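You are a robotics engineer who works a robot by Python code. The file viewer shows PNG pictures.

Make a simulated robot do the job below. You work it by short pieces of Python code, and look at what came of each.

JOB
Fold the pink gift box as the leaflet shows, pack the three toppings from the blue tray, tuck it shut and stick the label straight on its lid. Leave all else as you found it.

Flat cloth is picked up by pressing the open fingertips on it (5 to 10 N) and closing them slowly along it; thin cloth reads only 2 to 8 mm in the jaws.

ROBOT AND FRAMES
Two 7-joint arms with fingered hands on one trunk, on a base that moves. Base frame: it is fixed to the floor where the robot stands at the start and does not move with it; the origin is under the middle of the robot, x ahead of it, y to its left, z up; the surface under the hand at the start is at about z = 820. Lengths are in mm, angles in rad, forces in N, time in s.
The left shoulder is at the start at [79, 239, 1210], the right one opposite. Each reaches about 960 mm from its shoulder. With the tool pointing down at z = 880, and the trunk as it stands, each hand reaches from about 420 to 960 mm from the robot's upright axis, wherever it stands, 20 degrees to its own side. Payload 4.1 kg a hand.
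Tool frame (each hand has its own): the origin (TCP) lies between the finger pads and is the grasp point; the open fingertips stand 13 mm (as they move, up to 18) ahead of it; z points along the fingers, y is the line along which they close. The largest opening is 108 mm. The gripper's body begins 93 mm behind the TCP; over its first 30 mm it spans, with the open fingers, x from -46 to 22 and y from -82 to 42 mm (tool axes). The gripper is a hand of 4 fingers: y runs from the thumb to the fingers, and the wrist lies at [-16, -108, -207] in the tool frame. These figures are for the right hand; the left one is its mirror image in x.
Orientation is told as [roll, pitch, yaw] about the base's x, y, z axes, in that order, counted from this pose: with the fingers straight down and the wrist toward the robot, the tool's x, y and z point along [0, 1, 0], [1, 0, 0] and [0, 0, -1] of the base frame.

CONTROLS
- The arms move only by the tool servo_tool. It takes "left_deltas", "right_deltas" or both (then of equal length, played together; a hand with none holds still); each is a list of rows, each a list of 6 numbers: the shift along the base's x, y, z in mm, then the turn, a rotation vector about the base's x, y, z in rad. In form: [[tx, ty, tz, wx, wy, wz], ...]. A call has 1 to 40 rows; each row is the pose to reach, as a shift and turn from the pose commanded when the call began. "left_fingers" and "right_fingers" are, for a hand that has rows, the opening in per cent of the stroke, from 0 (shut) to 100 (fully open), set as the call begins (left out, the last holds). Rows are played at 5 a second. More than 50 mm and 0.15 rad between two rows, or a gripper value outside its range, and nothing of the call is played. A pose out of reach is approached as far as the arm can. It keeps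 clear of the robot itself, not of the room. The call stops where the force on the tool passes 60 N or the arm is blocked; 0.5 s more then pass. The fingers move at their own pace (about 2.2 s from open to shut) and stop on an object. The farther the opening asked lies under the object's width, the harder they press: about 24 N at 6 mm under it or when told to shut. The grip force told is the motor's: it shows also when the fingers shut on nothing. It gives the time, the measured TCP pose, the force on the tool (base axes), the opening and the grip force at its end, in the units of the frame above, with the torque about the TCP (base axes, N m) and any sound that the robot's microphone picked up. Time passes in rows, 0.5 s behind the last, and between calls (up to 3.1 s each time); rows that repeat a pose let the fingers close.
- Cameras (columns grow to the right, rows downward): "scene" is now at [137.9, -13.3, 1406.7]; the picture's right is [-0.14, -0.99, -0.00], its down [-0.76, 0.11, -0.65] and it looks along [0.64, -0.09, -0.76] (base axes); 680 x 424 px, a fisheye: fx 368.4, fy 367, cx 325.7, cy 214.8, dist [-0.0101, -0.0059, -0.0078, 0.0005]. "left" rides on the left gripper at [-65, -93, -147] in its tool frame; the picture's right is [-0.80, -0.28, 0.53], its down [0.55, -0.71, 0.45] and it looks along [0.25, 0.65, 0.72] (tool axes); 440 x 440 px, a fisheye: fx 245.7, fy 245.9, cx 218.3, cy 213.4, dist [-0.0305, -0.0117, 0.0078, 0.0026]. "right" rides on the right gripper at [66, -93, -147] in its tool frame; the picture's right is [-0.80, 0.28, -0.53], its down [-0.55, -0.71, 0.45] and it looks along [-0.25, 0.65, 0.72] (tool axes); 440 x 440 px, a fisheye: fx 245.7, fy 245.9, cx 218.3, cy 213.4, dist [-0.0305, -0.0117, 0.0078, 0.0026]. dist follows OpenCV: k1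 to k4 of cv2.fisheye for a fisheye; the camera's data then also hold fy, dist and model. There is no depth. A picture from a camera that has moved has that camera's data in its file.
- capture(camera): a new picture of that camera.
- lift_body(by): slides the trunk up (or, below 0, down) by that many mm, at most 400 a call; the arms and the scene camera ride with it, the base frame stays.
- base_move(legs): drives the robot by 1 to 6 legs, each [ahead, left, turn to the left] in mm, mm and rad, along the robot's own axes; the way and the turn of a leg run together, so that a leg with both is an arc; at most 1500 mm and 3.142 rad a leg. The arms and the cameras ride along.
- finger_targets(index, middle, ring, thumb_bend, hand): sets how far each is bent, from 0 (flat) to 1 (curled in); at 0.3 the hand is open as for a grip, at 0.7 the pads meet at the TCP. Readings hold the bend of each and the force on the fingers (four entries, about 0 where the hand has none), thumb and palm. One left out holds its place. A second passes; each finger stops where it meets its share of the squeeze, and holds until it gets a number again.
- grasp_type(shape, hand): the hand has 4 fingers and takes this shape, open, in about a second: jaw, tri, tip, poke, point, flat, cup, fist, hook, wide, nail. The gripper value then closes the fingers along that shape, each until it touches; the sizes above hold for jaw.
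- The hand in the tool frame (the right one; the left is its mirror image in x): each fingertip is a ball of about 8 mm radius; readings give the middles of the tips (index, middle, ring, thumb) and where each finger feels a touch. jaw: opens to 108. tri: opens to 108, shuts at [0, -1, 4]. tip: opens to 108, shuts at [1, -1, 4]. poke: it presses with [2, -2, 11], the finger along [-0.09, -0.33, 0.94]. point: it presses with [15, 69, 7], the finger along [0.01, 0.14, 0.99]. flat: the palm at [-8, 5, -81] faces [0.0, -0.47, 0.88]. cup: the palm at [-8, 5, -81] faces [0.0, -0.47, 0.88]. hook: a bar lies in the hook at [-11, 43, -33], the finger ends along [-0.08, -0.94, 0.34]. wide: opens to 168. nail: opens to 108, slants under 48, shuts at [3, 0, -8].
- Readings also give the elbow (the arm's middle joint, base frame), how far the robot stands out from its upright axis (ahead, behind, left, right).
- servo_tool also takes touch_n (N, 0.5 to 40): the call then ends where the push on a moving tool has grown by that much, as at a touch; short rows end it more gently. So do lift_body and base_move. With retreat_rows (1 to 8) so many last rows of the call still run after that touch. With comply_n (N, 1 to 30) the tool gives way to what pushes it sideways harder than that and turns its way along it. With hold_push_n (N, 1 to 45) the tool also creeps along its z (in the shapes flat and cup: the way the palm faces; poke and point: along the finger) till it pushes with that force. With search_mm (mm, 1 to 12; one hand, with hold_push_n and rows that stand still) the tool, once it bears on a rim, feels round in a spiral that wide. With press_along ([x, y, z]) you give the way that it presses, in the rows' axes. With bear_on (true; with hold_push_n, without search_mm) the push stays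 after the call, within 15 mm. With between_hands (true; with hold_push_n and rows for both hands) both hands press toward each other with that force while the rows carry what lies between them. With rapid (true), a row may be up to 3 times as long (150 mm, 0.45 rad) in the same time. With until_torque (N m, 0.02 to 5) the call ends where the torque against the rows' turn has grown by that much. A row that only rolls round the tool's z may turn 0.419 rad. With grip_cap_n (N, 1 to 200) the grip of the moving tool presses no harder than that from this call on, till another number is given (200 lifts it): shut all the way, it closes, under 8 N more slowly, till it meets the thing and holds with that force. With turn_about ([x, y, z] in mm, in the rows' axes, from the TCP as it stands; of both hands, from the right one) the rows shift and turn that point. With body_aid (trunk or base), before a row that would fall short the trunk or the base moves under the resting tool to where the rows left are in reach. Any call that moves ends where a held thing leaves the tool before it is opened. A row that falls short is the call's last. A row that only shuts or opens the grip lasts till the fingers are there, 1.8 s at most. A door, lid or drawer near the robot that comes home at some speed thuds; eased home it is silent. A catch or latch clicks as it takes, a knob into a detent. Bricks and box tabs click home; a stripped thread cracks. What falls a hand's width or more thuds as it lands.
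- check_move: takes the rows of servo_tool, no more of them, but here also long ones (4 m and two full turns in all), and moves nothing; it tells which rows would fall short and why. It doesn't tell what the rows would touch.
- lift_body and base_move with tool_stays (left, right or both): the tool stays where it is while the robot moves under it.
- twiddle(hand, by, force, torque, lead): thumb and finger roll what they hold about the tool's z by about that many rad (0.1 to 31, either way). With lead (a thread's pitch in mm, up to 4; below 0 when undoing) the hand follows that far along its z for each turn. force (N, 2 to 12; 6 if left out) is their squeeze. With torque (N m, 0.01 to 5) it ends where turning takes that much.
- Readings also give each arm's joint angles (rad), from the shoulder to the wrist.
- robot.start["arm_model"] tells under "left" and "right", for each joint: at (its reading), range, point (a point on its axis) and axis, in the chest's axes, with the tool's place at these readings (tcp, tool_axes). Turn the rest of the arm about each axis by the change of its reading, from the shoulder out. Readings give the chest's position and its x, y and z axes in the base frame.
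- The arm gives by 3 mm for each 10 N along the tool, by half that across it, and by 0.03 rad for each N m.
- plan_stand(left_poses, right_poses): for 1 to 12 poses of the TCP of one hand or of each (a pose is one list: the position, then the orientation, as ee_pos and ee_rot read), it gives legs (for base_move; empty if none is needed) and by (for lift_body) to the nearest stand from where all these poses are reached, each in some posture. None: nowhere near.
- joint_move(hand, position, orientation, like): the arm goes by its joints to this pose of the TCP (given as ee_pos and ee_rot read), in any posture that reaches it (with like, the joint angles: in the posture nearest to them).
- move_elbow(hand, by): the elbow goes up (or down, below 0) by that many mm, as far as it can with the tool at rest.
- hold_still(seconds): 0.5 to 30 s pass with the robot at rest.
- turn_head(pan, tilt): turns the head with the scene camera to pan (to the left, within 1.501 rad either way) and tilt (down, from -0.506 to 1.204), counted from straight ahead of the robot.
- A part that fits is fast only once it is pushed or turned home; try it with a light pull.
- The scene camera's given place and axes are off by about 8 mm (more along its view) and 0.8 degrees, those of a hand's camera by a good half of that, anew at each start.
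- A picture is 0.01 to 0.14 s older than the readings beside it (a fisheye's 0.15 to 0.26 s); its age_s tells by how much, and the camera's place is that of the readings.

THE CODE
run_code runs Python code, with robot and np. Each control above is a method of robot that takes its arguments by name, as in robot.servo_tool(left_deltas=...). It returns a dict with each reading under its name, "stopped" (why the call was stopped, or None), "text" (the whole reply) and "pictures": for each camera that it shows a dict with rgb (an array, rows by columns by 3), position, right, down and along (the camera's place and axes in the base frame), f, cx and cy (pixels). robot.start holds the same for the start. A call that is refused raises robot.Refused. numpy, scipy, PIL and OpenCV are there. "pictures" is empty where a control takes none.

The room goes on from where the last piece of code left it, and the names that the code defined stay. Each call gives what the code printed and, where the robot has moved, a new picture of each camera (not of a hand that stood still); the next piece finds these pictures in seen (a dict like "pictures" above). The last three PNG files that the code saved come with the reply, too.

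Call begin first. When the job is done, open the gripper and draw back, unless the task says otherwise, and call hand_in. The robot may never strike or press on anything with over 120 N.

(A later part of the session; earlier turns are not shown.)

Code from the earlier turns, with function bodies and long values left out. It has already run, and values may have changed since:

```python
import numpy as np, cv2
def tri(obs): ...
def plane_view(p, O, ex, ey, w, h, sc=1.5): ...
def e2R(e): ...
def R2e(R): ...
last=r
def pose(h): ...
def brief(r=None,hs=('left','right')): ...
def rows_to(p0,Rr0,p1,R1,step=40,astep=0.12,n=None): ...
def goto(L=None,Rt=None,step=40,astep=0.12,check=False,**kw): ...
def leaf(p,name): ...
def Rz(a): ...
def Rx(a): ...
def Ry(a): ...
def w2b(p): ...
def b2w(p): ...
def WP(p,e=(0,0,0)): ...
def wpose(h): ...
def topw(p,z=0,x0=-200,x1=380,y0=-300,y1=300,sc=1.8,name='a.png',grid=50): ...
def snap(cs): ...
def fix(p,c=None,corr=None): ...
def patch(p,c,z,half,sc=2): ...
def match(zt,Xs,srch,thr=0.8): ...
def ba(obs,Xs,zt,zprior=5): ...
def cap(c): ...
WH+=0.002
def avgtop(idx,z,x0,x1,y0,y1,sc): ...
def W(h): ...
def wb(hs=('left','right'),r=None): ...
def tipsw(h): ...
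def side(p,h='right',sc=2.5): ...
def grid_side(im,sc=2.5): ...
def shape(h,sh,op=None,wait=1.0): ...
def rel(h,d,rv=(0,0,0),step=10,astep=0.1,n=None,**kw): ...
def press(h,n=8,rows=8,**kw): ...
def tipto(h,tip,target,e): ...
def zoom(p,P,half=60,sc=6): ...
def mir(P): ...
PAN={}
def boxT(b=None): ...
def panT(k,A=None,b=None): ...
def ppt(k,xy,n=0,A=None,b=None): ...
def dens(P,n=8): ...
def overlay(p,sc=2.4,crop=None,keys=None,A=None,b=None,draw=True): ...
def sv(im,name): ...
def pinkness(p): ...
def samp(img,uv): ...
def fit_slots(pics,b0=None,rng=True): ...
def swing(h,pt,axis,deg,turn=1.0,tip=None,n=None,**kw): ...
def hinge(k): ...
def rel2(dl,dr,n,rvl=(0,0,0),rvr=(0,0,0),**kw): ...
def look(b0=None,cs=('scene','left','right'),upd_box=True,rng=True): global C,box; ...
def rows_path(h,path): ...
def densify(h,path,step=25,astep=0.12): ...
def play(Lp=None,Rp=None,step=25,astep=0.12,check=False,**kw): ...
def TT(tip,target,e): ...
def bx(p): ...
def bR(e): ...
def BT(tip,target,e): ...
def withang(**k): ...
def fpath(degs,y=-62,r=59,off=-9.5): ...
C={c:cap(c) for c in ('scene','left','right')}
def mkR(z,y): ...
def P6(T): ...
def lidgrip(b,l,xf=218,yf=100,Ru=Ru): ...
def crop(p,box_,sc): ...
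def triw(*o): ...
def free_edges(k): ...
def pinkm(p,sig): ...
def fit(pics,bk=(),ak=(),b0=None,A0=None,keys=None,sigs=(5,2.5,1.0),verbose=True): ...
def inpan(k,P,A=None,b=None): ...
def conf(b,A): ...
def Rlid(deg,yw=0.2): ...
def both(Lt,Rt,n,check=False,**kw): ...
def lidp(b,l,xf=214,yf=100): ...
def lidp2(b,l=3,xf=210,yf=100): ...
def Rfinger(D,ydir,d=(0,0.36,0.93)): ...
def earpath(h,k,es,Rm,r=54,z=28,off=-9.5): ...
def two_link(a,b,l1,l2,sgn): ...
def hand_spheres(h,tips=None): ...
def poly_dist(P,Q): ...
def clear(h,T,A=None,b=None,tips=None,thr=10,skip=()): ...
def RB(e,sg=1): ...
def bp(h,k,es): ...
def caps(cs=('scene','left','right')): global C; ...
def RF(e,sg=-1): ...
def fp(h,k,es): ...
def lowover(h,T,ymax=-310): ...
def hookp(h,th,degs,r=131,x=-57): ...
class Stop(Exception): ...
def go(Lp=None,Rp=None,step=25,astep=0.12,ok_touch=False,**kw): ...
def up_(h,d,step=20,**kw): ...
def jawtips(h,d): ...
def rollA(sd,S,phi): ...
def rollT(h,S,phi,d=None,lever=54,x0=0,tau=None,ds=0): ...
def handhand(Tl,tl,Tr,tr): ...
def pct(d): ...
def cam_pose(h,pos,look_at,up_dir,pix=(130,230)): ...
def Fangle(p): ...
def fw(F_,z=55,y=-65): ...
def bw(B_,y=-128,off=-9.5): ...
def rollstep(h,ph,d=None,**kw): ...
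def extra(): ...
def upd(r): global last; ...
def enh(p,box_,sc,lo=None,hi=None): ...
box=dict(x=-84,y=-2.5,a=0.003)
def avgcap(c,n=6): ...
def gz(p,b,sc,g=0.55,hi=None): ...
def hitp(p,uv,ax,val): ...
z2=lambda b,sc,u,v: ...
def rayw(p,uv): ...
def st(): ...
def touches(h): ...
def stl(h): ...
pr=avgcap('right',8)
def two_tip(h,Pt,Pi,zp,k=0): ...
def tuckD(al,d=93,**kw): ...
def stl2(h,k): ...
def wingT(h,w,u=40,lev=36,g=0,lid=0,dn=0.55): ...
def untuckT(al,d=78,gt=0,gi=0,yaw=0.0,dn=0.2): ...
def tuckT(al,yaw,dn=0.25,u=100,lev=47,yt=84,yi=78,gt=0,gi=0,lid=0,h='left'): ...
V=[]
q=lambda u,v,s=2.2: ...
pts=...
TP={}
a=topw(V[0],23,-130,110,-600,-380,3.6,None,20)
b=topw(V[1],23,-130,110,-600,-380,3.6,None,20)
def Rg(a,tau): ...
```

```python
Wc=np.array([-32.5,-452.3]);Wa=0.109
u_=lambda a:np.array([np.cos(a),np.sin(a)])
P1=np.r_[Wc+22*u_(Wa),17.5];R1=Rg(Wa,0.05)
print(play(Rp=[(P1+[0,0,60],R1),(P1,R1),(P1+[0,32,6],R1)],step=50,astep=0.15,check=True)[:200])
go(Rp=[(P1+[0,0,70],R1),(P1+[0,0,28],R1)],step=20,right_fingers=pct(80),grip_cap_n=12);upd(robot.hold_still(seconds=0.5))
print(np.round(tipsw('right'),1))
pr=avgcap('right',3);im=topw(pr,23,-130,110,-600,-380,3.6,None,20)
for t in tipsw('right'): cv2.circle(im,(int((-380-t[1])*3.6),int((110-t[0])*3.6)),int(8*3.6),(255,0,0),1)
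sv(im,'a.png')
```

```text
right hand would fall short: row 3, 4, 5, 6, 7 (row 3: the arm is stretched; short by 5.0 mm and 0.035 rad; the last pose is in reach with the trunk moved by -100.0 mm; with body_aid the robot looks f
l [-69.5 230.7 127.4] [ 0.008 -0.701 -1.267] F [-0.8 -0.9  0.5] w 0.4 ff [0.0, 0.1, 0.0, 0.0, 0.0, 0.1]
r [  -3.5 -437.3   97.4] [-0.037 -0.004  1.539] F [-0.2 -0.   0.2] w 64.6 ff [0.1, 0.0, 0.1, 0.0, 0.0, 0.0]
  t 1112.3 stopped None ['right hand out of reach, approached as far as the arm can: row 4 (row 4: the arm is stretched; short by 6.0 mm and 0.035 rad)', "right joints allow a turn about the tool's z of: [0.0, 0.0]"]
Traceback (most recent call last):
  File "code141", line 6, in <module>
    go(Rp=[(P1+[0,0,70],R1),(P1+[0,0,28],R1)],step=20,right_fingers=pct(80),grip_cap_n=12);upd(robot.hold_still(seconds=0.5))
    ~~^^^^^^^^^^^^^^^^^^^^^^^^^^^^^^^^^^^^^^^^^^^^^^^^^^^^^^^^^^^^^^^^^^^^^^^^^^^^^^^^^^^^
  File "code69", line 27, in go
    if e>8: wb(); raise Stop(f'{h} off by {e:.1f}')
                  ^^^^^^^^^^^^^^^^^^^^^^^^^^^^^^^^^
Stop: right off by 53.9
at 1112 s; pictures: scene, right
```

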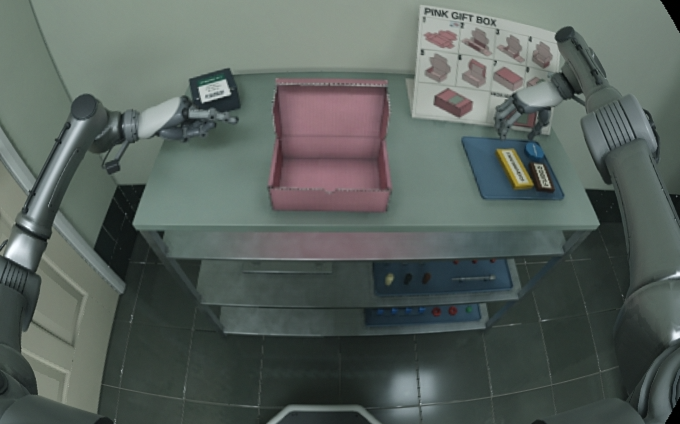

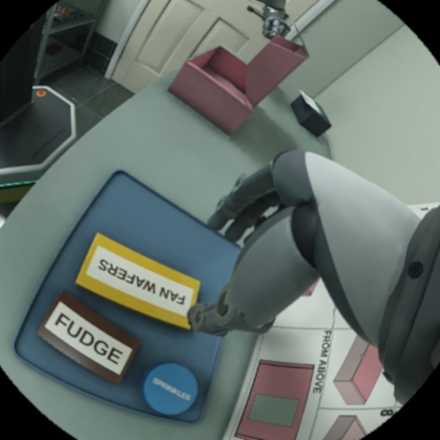

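```python
go(Rp=[(np.array([-40,-430,130.]),e2R([0,0,1.4])),(np.array([-130,-330,170.]),e2R([0,0,1.0]))],Lp=[(np.array([-170,330,200.]),e2R([0,-0.3,-0.7]))],step=25)
upd(robot.turn_head(pan=-1.0,tilt=0.75));upd(robot.hold_still(seconds=0.5));s1=cap('scene');sv(cv2.resize(s1['rgb'],None,fx=1.6,fy=1.6),'a.png')
upd(robot.turn_head(pan=-0.2,tilt=0.95))
print(last['stands out'],b2w(np.r_[last['robot x, y, heading'][:2],820]),b2w(last['right_elbow']),b2w(last['left_elbow']))
```

```text
[675.0, 289.0, 689.0, 644.0] [-738.53944741    9.48626882    0.        ] [-488.64251836 -548.06394851  281.6       ] [-585.85840703  618.12189045  338.8       ]
at 1119 s; pictures: scene, right, left, a.png
```

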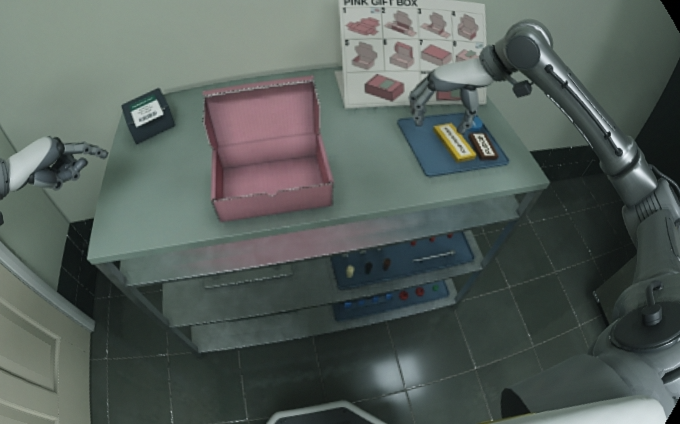

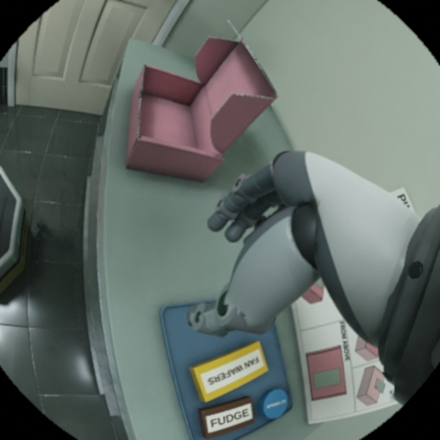

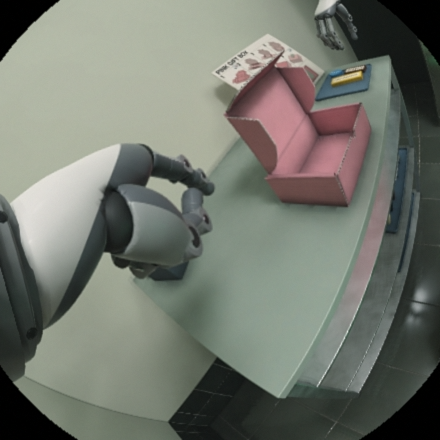

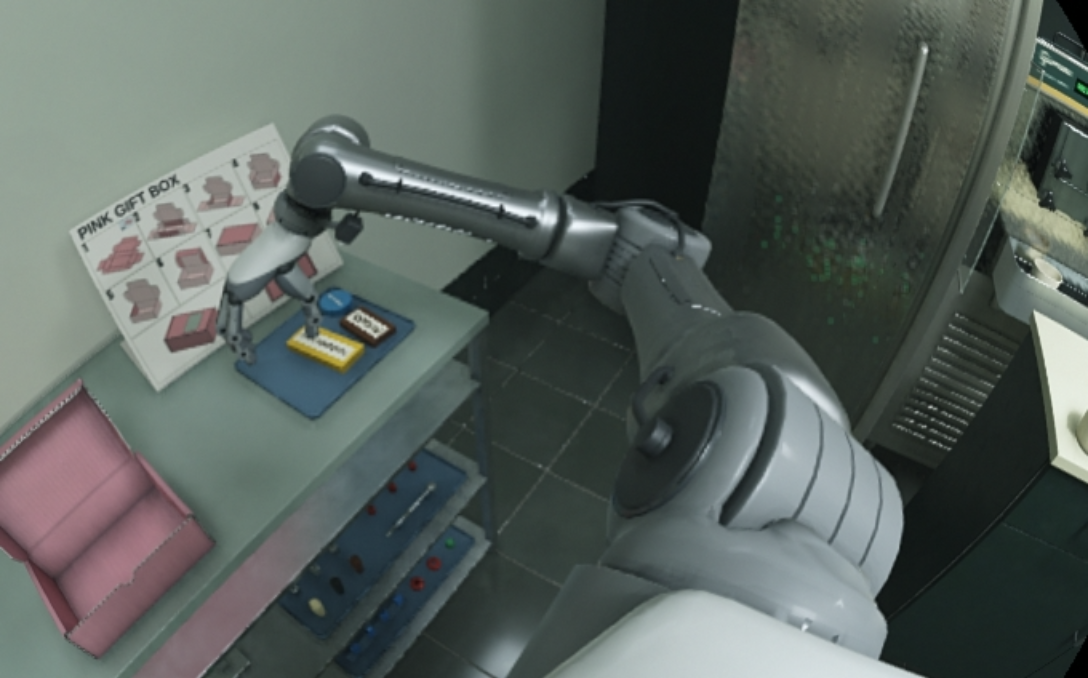

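```python
for nm,uv,z in [('counter corner',(1032,312),80),('counter corner2',(1053,467),80),('fridge foot',(862,445),-820),('wall foot',(595,170),-720),('table corner',(489,313),0)]:
    print(nm,np.round(hitp(s1,q(*uv,1.6),2,z)))
def eul(T): 
    p,Rm=WP(*T); return [float(x) for x in p]+[float(x) for x in R2e(Rm)]
poses=[(P1,R1),(np.array([-56.5,-525.6,17]),Rg(-0.088,0.2)),(np.array([31.5,-539,17]),e2R([0,0,0])),(bx([-20,42,17]),Rg(0,0.22)),(bx([0,0,17]),e2R([0,0,0]))]
r_=robot.plan_stand(right_poses=[eul(T) for T in poses]);print({k:v for k,v in r_.items() if k!='pictures'})
```

```text
counter corner [-1158. -1221.    80.]
counter corner2 [-1148.  -770.    80.]
fridge foot [-1058. -1587.  -820.]
wall foot [  532. -2614.  -720.]
table corner [-194. -667.    0.]
{'stopped': None, 'text': 'legs: [[150.0, -150.0, 0.0]]\nby: 0.0', 'legs': [[150.0, -150.0, 0.0]], 'by': 0.0}
at 1119 s; pictures: scene
```

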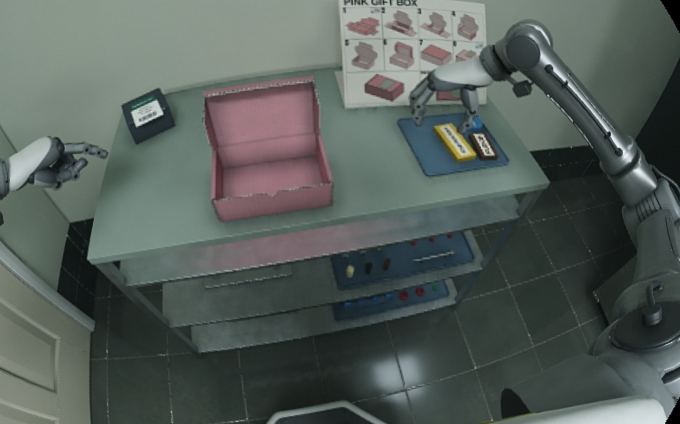

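```python
go(Lp=[(np.array([-310,400,220.]),e2R([0,-0.3,-0.5]))],Rp=[(np.array([-170,-250,170.]),e2R([0,0,1.0]))],step=25)
upd(robot.base_move(legs=[[110,-200,0]]));wb();print(b2w(np.r_[last['robot x, y, heading'][:2],820]),last['robot x, y, heading'])
upd(robot.turn_head(pan=0.0,tilt=0.95))
print(play(Rp=[(P1+[0,0,60],R1),(P1,R1),(P1+[0,32,6],R1)],step=50,astep=0.15,check=True)[:200])
go(Rp=[(P1+[0,0,80],R1),(P1+[0,0,35],R1)],step=20,right_fingers=pct(80),grip_cap_n=12);upd(robot.hold_still(seconds=0.5))
print(np.round(tipsw('right'),1))
def tview(z=23,name='a.png'):
    pr=avgcap('right',3);im=topw(pr,z,-130,110,-600,-380,3.6,None,20)
    for t in tipsw('right'): cv2.circle(im,(int((-380-t[1])*3.6),int((110-t[0])*3.6)),int(8*3.6),(255,0,0),1)
    sv(im,name)
tview()
```

```text
l [-200.7  198.7  219.9] [-0.004 -0.299 -0.502] F [ 0.1  0.9 -0.5] w 0.4 ff [0.1, 0.0, 0.0, 0.0, 0.0, 0.0]
r [ -61.8 -452.9  172. ] [-1.000e-03 -4.000e-03  1.001e+00] F [-0.2  0.6 -1.5] w 64.6 ff [0.1, 0.0, 0.0, 0.0, 0.1, 0.0]
  t 1123.2 stopped None []
[-627.53480029 -190.41672845    0.        ] [211.4, -603.3, 0.374]
every row is in reach
[[ -23.2 -413.7   45.6]
 [  -4.7 -411.6   47.9]
 [  12.3 -410.2   52.4]
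 [  -1.7 -492.3   48.5]]
at 1128 s; pictures: scene, right, left, a.png
```

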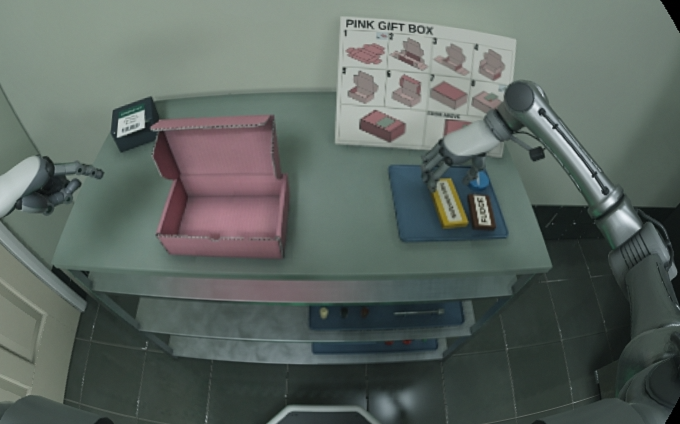

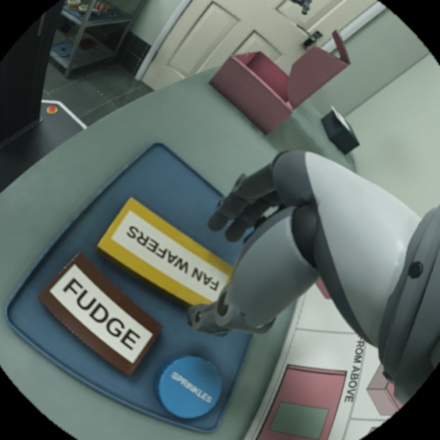

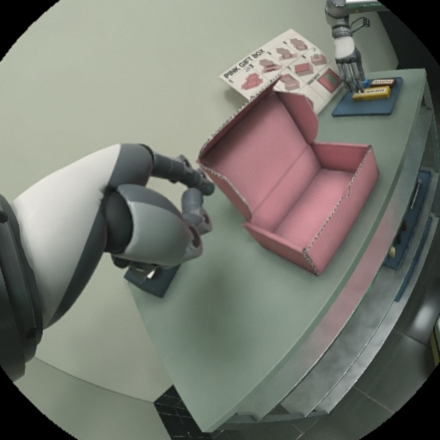

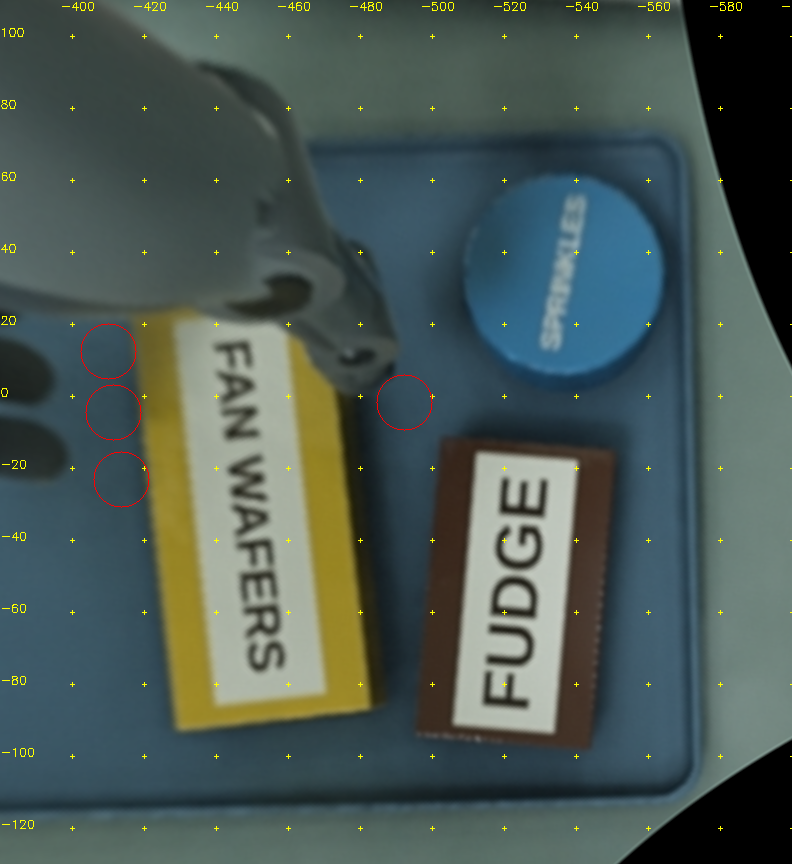

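```python
rel('right',[0,4,0])
rel('right',[0,0,-42],step=3,touch_n=3);wb(('right',));print(np.round(tipsw('right'),1),touches('right'))
```

```text
>> stopped in row 13 (right hand) the force on the tool changed by as much as was asked; the commanded pose now lies on the row's line, as far along as the tool got
r [  -9.8 -446.8   18.6] [-0.049 -0.004  1.677] F [0.3 0.2 0.6] w 64.3 ff [0.7, 0.1, 0.0, 0.1, 0.0, 0.0]
  t 1131.3 stopped stopped in row 13 (right hand): the force on the tool changed by as much as was asked; the commanded pose now lies on the row's line, as far along as the tool got ["right joints allow a turn about the tool's z of: [3.491, -2.443]", "stopped in row 13 (right hand): the force on the tool changed by as much as was asked; the commanded pose now lies on the row's line, as far along as the tool got"]
[[ -22.3 -409.4   13.4]
 [  -4.3 -405.9   15.2]
 [  12.8 -404.5   19.8]
 [  -1.3 -486.5   15.7]] [array([ -26.4, -406.1,    5.1]), None, None, None]
at 1131 s; pictures: scene, right
```

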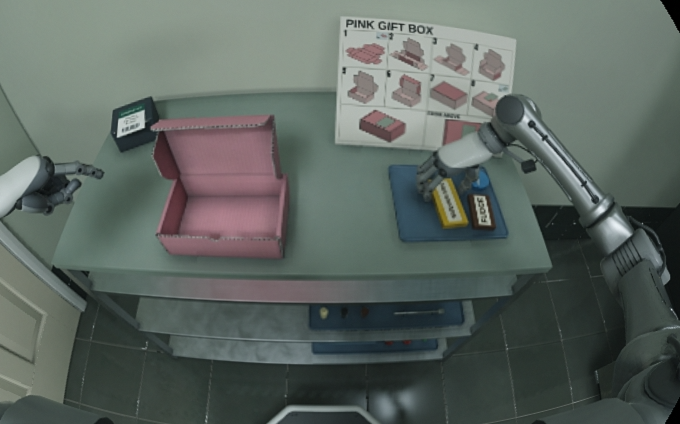

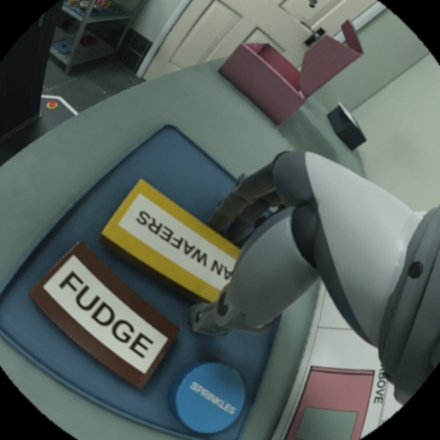

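```python
rel('right',[0,0,1])
upd(robot.servo_tool(right_deltas=[[0]*6]*7,right_fingers=25,grip_cap_n=12));wb(('right',));print(touches('right'))
rel('right',[0,0,6],step=3);upd(robot.hold_still(seconds=0.8));print(last['right_mean force'],last['right_finger forces'])
rel('right',[0,34,0],step=8)
rel('right',[0,0,-9],step=2,touch_n=2.5);wb(('right',))
```

```text
r [ -11.9 -447.2   20. ] [-0.049 -0.002  1.677] F [-0.1  0.  -0.7] w 48.9 ff [6.4, 3.6, 1.5, 0.0, 11.4, 0.0]
  t 1134.0 stopped None ["right joints allow a turn about the tool's z of: [3.491, -2.443]"]
[array([ -24.3, -421.2,   15. ]), array([  -6.4, -420.1,   16.5]), array([  11.9, -416.9,   20.9]), array([  -5.9, -474.9,   17.2])]
[-0.13, -0.24, -0.55] [6.2, 3.5, 1.3, 0.0, 11.3, 0.1]
  >> stopped in row 5 (right hand) the force on the tool changed by as much as was asked; the commanded pose now lies on the row's line, as far along as the tool got
r [  -9.5 -413.6   19.6] [-0.049 -0.002  1.677] F [-0.   0.2 -0.2] w 49.1 ff [6.2, 3.6, 1.8, 0.1, 11.7, 0.0]
  t 1138.9 stopped stopped in row 5 (right hand): the force on the tool changed by as much as was asked; the commanded pose now lies on the row's line, as far along as the tool got ["right joints allow a turn about the tool's z of: [3.316, -2.443]", "stopped in row 5 (right hand): the force on the tool changed by as much as was asked; the commanded pose now lies on the row's line, as far along as the tool got"]
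at 1139 s; pictures: scene, right
```

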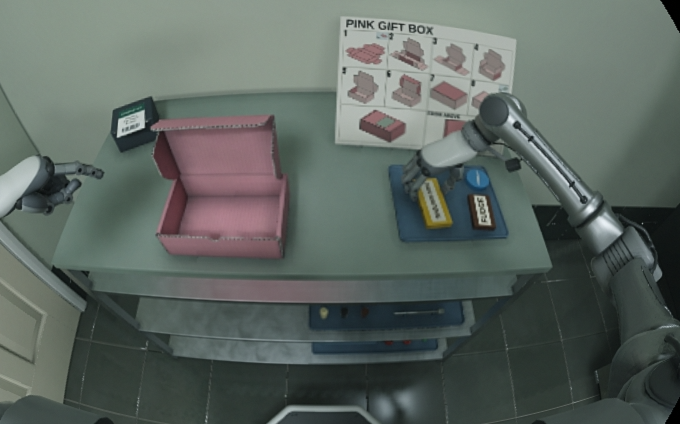

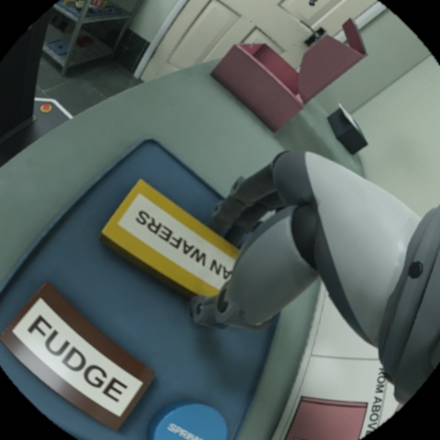

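```python
upd(robot.servo_tool(right_deltas=[[0]*6]*5,right_fingers=pct(82),grip_cap_n=12))
p,Rm=wpose('right');a_=R2e(Rm)[2]-np.pi/2
rel('right',[0,0,25],step=8)
P2=np.r_[p[:2]-50*u_(a_),20.5];R2=Rg(a_,0.18)
go(Rp=[(P2+[0,0,22],R2)],step=10);upd(robot.hold_still(seconds=0.4))
pr=avgcap('right',3);im=topw(pr,24,-130,110,-560,-340,3.6,None,20)
for t in tipsw('right'): cv2.circle(im,(int((-340-t[1])*3.6),int((110-t[0])*3.6)),int(8*3.6),(255,0,0),1)
sv(im,'a.png')
rel('right',[0,0,-27],step=3,touch_n=3);print(np.round(tipsw('right'),1),touches('right'))
```

```text
Traceback (most recent call last):
  File "code147", line 6, in <module>
    go(Rp=[(P2+[0,0,22],R2)],step=10);upd(robot.hold_still(seconds=0.4))
                                          ~~~~~~~~~~~~~~~~^^^^^^^^^^^^^
Refused: 0.4 is not a number from 0.5 to 30
at 1144 s; pictures: scene, right
```

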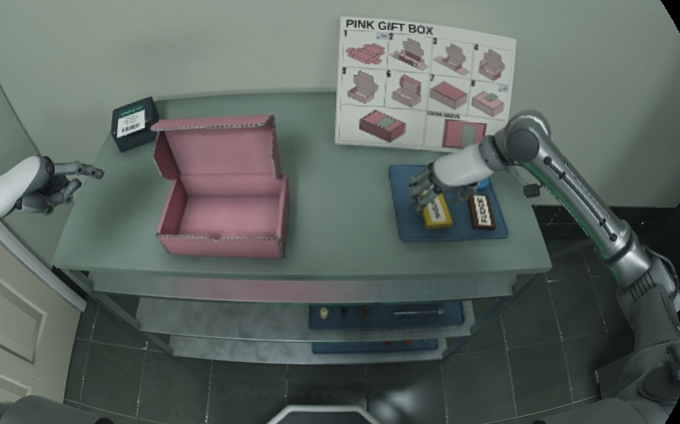

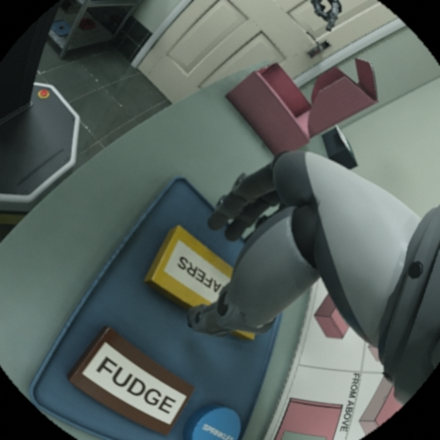

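```python
def tview(z=24,name='a.png',y0=-560):
    pr=avgcap('right',3);im=topw(pr,z,-130,110,y0,y0+220,3.6,None,20)
    for t in tipsw('right'): cv2.circle(im,(int((y0+220-t[1])*3.6),int((110-t[0])*3.6)),int(8*3.6),(255,0,0),1)
    sv(im,name)
tview()
rel('right',[0,0,-27],step=3,touch_n=3);print(np.round(tipsw('right'),1),touches('right'))
if tipsw('right')[0][2]<16.5:
    rel('right',[0,0,0.8])
    upd(robot.servo_tool(right_deltas=[[0]*6]*7,right_fingers=25,grip_cap_n=12));wb(('right',));print(touches('right'))
    Gz=wpose('right')[0][2];tview(name='b.png')
    rel('right',[0,0,30],step=6);upd(robot.hold_still(seconds=0.8));print(last['right_mean force'],last['right_finger forces'])
```

```text
>> stopped in row 9 (right hand) the force on the tool changed by as much as was asked; the commanded pose now lies on the row's line, as far along as the tool got
[[ -73.5 -380.3   14.1]
 [ -56.  -377.4   17.1]
 [ -37.8 -375.3   25. ]
 [ -53.2 -459.6   17.8]] [array([ -77.5, -377.2,    4. ]), None, None, None]
r [ -61.1 -418.1   21.9] [-0.185 -0.003  1.676] F [1.2 0.6 1.7] w 47.9 ff [6.4, 3.9, 3.0, 0.0, 11.4, 0.0]
  t 1149.3 stopped None ["right joints allow a turn about the tool's z of: [2.793, -3.665]"]
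[array([ -71.6, -392.9,   16.9]), array([ -53.8, -391.1,   20.5]), array([ -36. , -389.7,   20.5]), array([ -54.6, -446. ,   19.4])]
[-0.2, -0.03, -0.68] [6.8, 3.8, 1.3, 0.1, 11.6, 0.0]
at 1152 s; pictures: scene, right, a.png, b.png
```

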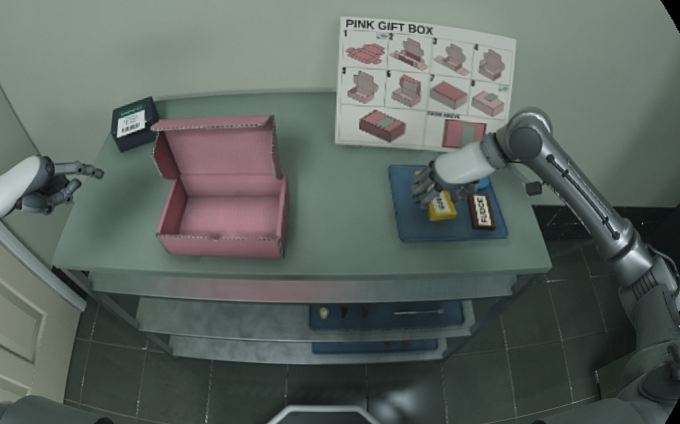

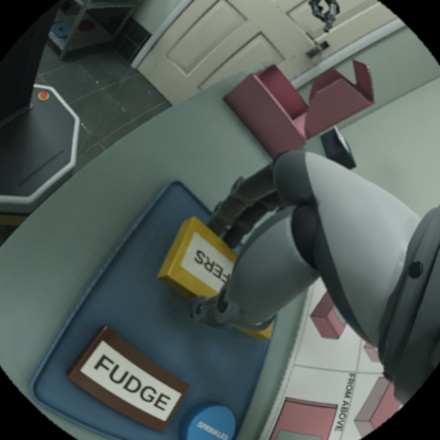

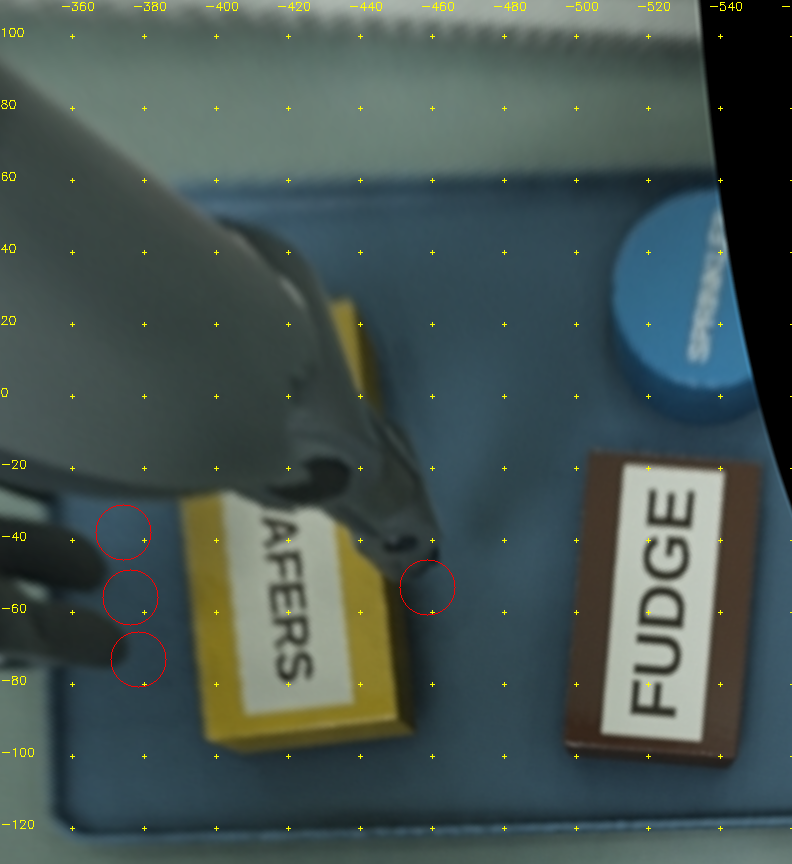

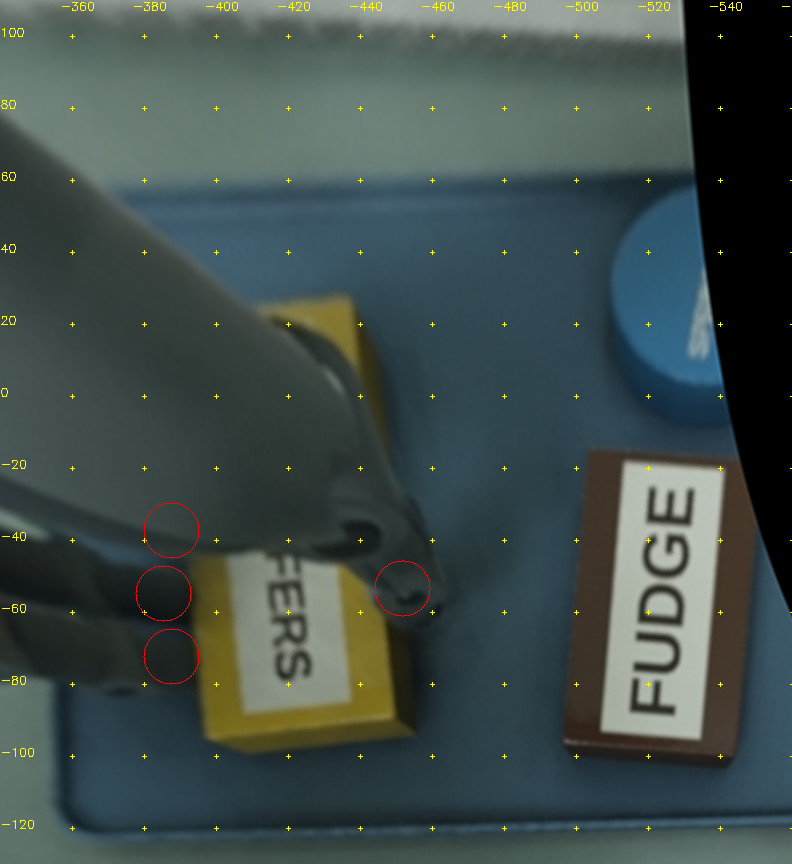

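```python
p,Rm=wpose('right');Rrel=Rg(0,0.185)
go(Rp=[(np.array([-100,-400,115.]),Rg(0.05,0.185)),(np.array([-150,-230,115.]),Rg(0,0.185))],step=20)
caps();b_,A_=fit(list(C.values()),['x','y','a'],['lid','T'],sigs=(4,2,1))
box.update(b_);sv(overlay(C['right'],2.2),'a.png');sv(overlay(C['scene'],4,(130,90,330,280)),'b.png')
def obj_clear(T,L0,L1,w,z0,z1,tau):
    Rw=T[1]@Rg(0,tau).T
    P=np.array([[x,y,z] for x in np.linspace(L0,L1,12) for y in (-w/2,0,w/2) for z in (z0,z1)])@Rw.T+T[0]; out={}
    for k in ('F','B','lid','T','wL','wR','IL','IR','PL','PR'):
        q_=inpan(k,P);D=np.hypot(poly_dist(q_[:,:2],PAN[k][2]),q_[:,2]).min()-1.3
        if D<10: out[k]=round(D)
    return out
pth=[(bx(P),Rg(box['a'],0.185)) for P in [(-70,-170,112),(-70,-100,110),(-62,-20,108),(-50,25,105),(-32,36,99),(-27,38,70),(-25,39,45),(-25,40,24)]]
for T in pth: print({k:v for k,v in clear('right',T,thr=9).items() if '/e' not in k},obj_clear(T,-31,88,55,-18,3,0.185))
print(play(Rp=pth,step=50,astep=0.15,check=True)[:200])
```

```text
{'x': -80.468, 'y': 0.84, 'a': -0.051} {'lid': 0.7, 'T': 65.9} -0.379
{} {}
{} {'wR': 8}
{} {}
{} {}
{} {}
{} {}
{} {}
{'idx_tip/base': 8, 'idx/IL': 9} {}
every row is in reach
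at 1155 s; pictures: scene, right, a.png, b.png
```

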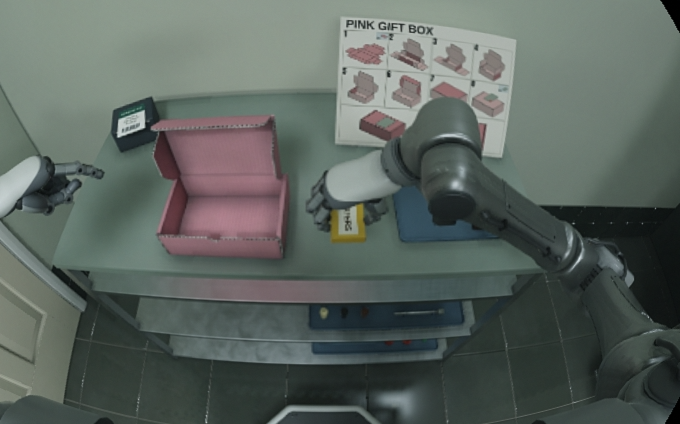

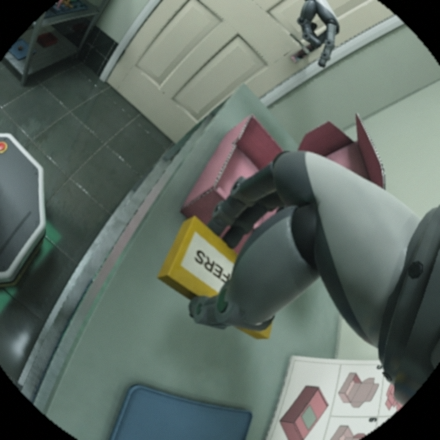

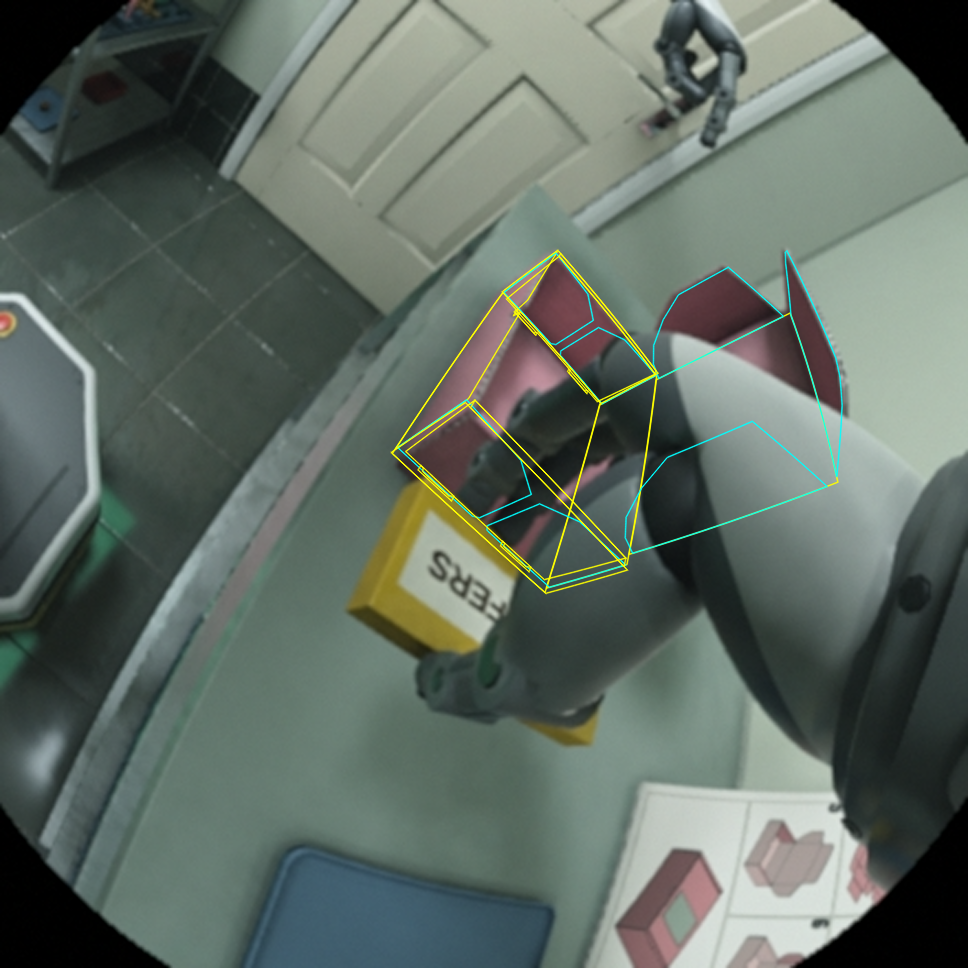

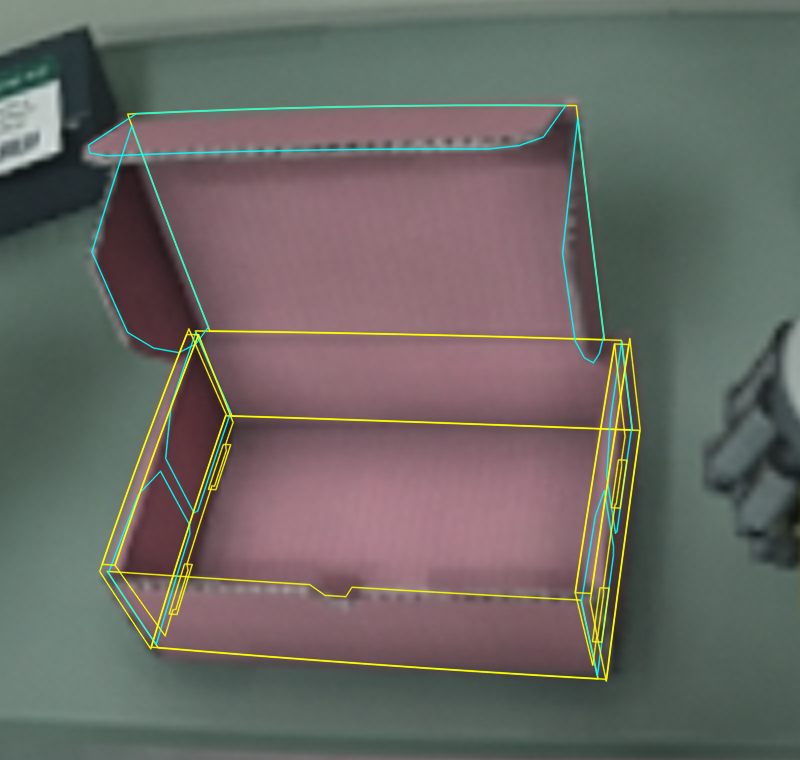

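```python
pth=[(bx(P),Rg(box['a'],0.185)) for P in [(-80,-170,112),(-80,-100,110),(-70,-20,108),(-50,25,105),(-30,37,99),(-26,39,70),(-25,40,45),(-25,41,27)]]
go(Rp=pth[:5],step=15)
caps();sv(overlay(C['right'],2.2),'a.png');sv(overlay(C['left'],2.2),'b.png')
go(Rp=pth[5:],step=8,touch_n=3)
rel('right',[0,0,-10],step=1.5,touch_n=2.5);wb(('right',))
```

```text
>> stopped in row 7 (right hand) the force on the tool changed by as much as was asked; the commanded pose now lies on the row's line, as far along as the tool got
r [-102.5   44.    19.8] [-0.189  0.002  1.519] F [0.3 0.4 0.5] w 48.0 ff [5.7, 4.6, 2.0, 0.0, 11.3, 0.0]
  t 1166.1 stopped stopped in row 7 (right hand): the force on the tool changed by as much as was asked; the commanded pose now lies on the row's line, as far along as the tool got ["right joints allow a turn about the tool's z of: [1.047, -1.571]", "stopped in row 7 (right hand): the force on the tool changed by as much as was asked; the commanded pose now lies on the row's line, as far along as the tool got"]
at 1166 s; pictures: scene, right, a.png, b.png
```

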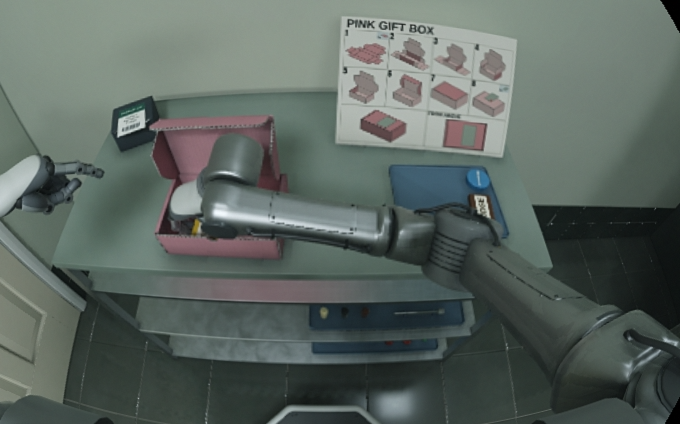

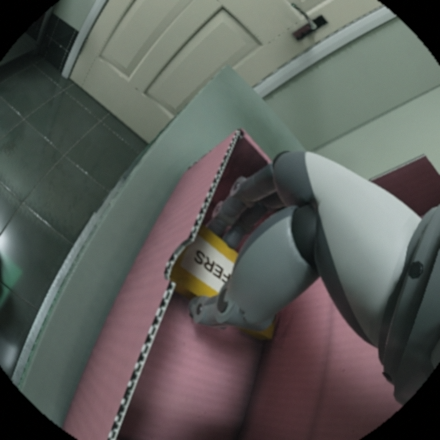

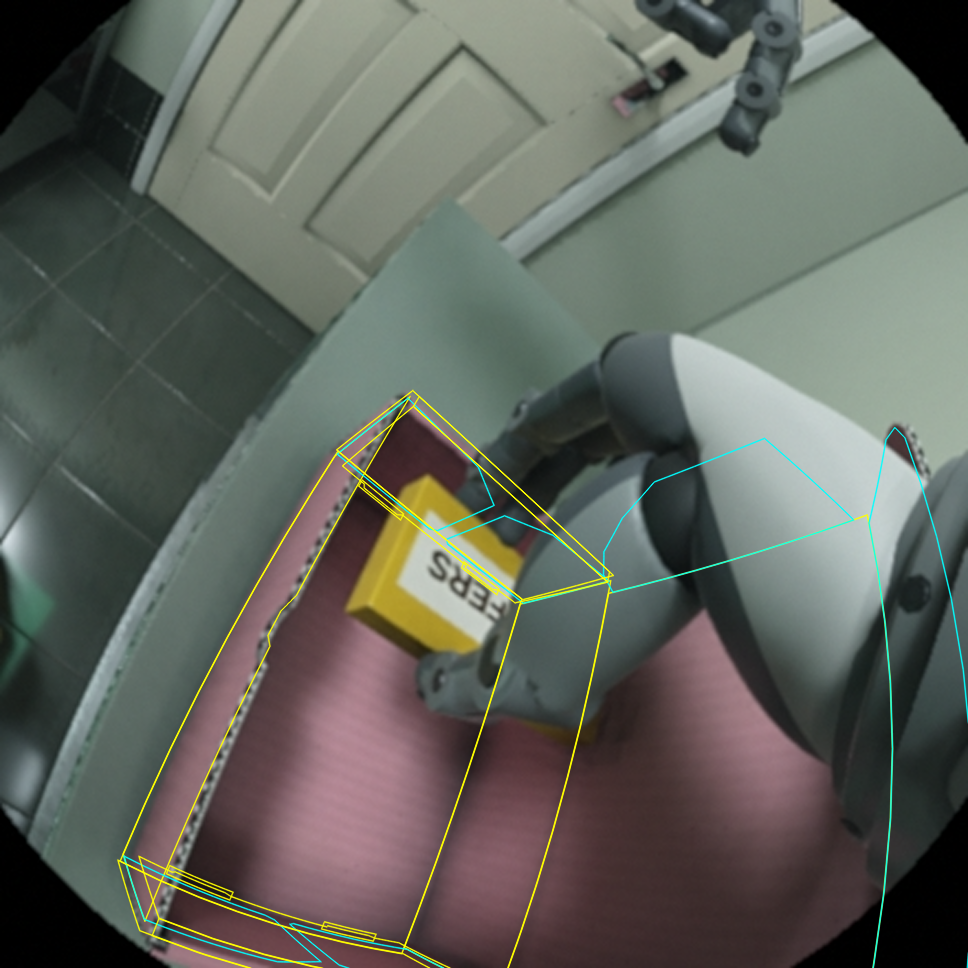

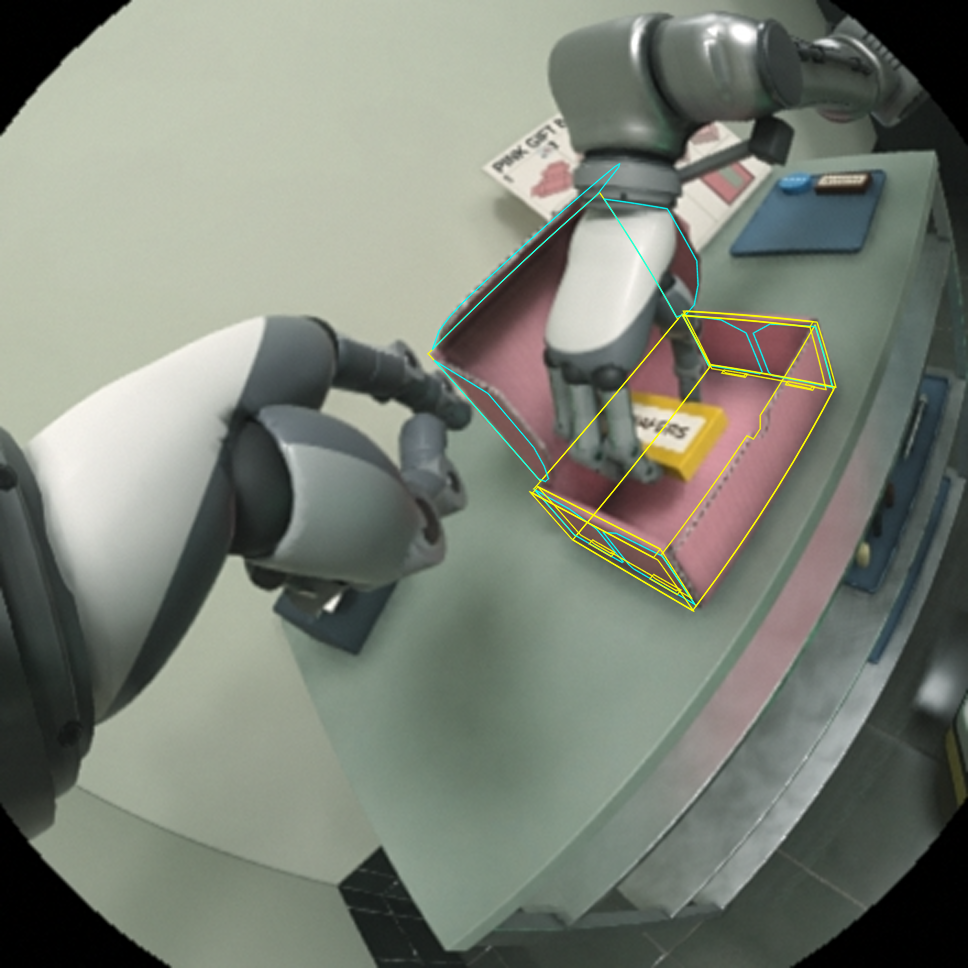

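```python
upd(robot.servo_tool(right_deltas=[[0]*6]*4,right_fingers=pct(80),grip_cap_n=12));wb(('right',))
rel('right',[0,-1,30],step=6)
Rp_=Rg(box['a'],0.27)
go(Rp=[(bx([-20,5,55]),Rg(box['a'],0.22)),(bx([-6,-16,55]),Rp_)],step=10,right_fingers=3,grip_cap_n=200);upd(robot.hold_still(seconds=0.8))
print(clear('right',(bx([-6,-16,23]),Rp_),thr=12),clear('right',(bx([-6,22,23]),Rp_),thr=12))
go(Rp=[(bx([-6,-16,23]),Rp_)],step=5,touch_n=3);print(np.round(inpan('base',tipsw('right')),1))
for y in (-2,8,18):
    go(Rp=[(bx([-6,y,23]),Rp_)],step=3,touch_n=4);print(y,last['right_finger forces'],[None if t is None else np.round(inpan('base',t)).tolist() for t in touches('right')])
go(Rp=[(bx([-8,5,24]),Rp_),(bx([-22,-10,70]),Rp_),(bx([-45,-40,115]),Rp_)],step=10)
go(Rp=[(bx([-30,-70,130]),bR([0,-0.2,0.5]))],step=20)
caps();b_,A_=fit(list(C.values()),['x','y','a'],[],sigs=(2.5,1));box.update(b_)
def bview(p,z,name,sc=4):
    im=plane_view(p,w2b(bx([90,130,z])),Rz(WH+box['a'])@[0,-1,0],Rz(WH+box['a'])@[-1,0,0],260,180,sc).copy()
    f=lambda x,y:(int((130-y)*sc),int((90-x)*sc))
    cv2.rectangle(im,f(73.2,108.7),f(-73.2,-108.7),(255,255,0),1)
    for x in range(-60,61,20):
        cv2.putText(im,str(x),(0,f(x,0)[1]),0,0.4,(255,255,0),1)
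        for y in range(-100,101,20): cv2.drawMarker(im,f(x,y),(255,255,0),cv2.MARKER_CROSS,5,1)
    for y in range(-100,101,20): cv2.putText(im,str(y),(f(0,y)[0]-10,12),0,0.4,(255,255,0),1)
    if name: sv(im,name)
    return im
bview(C['right'],22,'a.png');bview(C['scene'],22,'b.png')
```

```text
r [-102.4   44.    19.7] [-1.870e-01  1.000e-03  1.518e+00] F [ 0.9 -0.7 -0.4] w 65.8 ff [0.0, 0.0, 0.1, 0.1, 0.0, 0.1]
  t 1167.8 stopped None ["right joints allow a turn about the tool's z of: [1.047, -1.571]"]
{'idx/base': 12, 'idx_tip/base': 6, 'mid_tip/base': 11, 'thumb_tip/base': 10, 'wrist/wR': 12, 'idx_tip/table': 9} {'idx/base': 12, 'idx_tip/base': 6, 'mid_tip/base': 11, 'thumb_tip/base': 10, 'idx_tip/table': 9}
[[-14.2  -8.9  15.4]
 [  4.7  -8.9  19.5]
 [ 20.5  -8.4  28. ]
 [ -5.7 -28.7  18.1]]
-2 [0.3, 0.0, 0.0, 0.1, 0.1, 0.0] [[-14.0, 17.0, 18.0], None, None, None]
8 [0.3, 0.7, 0.0, 0.0, 0.0, 0.0] [None, [3.0, 26.0, 17.0], None, None]
18 [0.0, 0.6, 0.1, 0.0, 0.0, 0.0] [None, [4.0, 37.0, 16.0], None, None]
{'x': -81.434, 'y': 11.171, 'a': -0.065} {} -0.304
at 1184 s; pictures: scene, right, a.png, b.png
```

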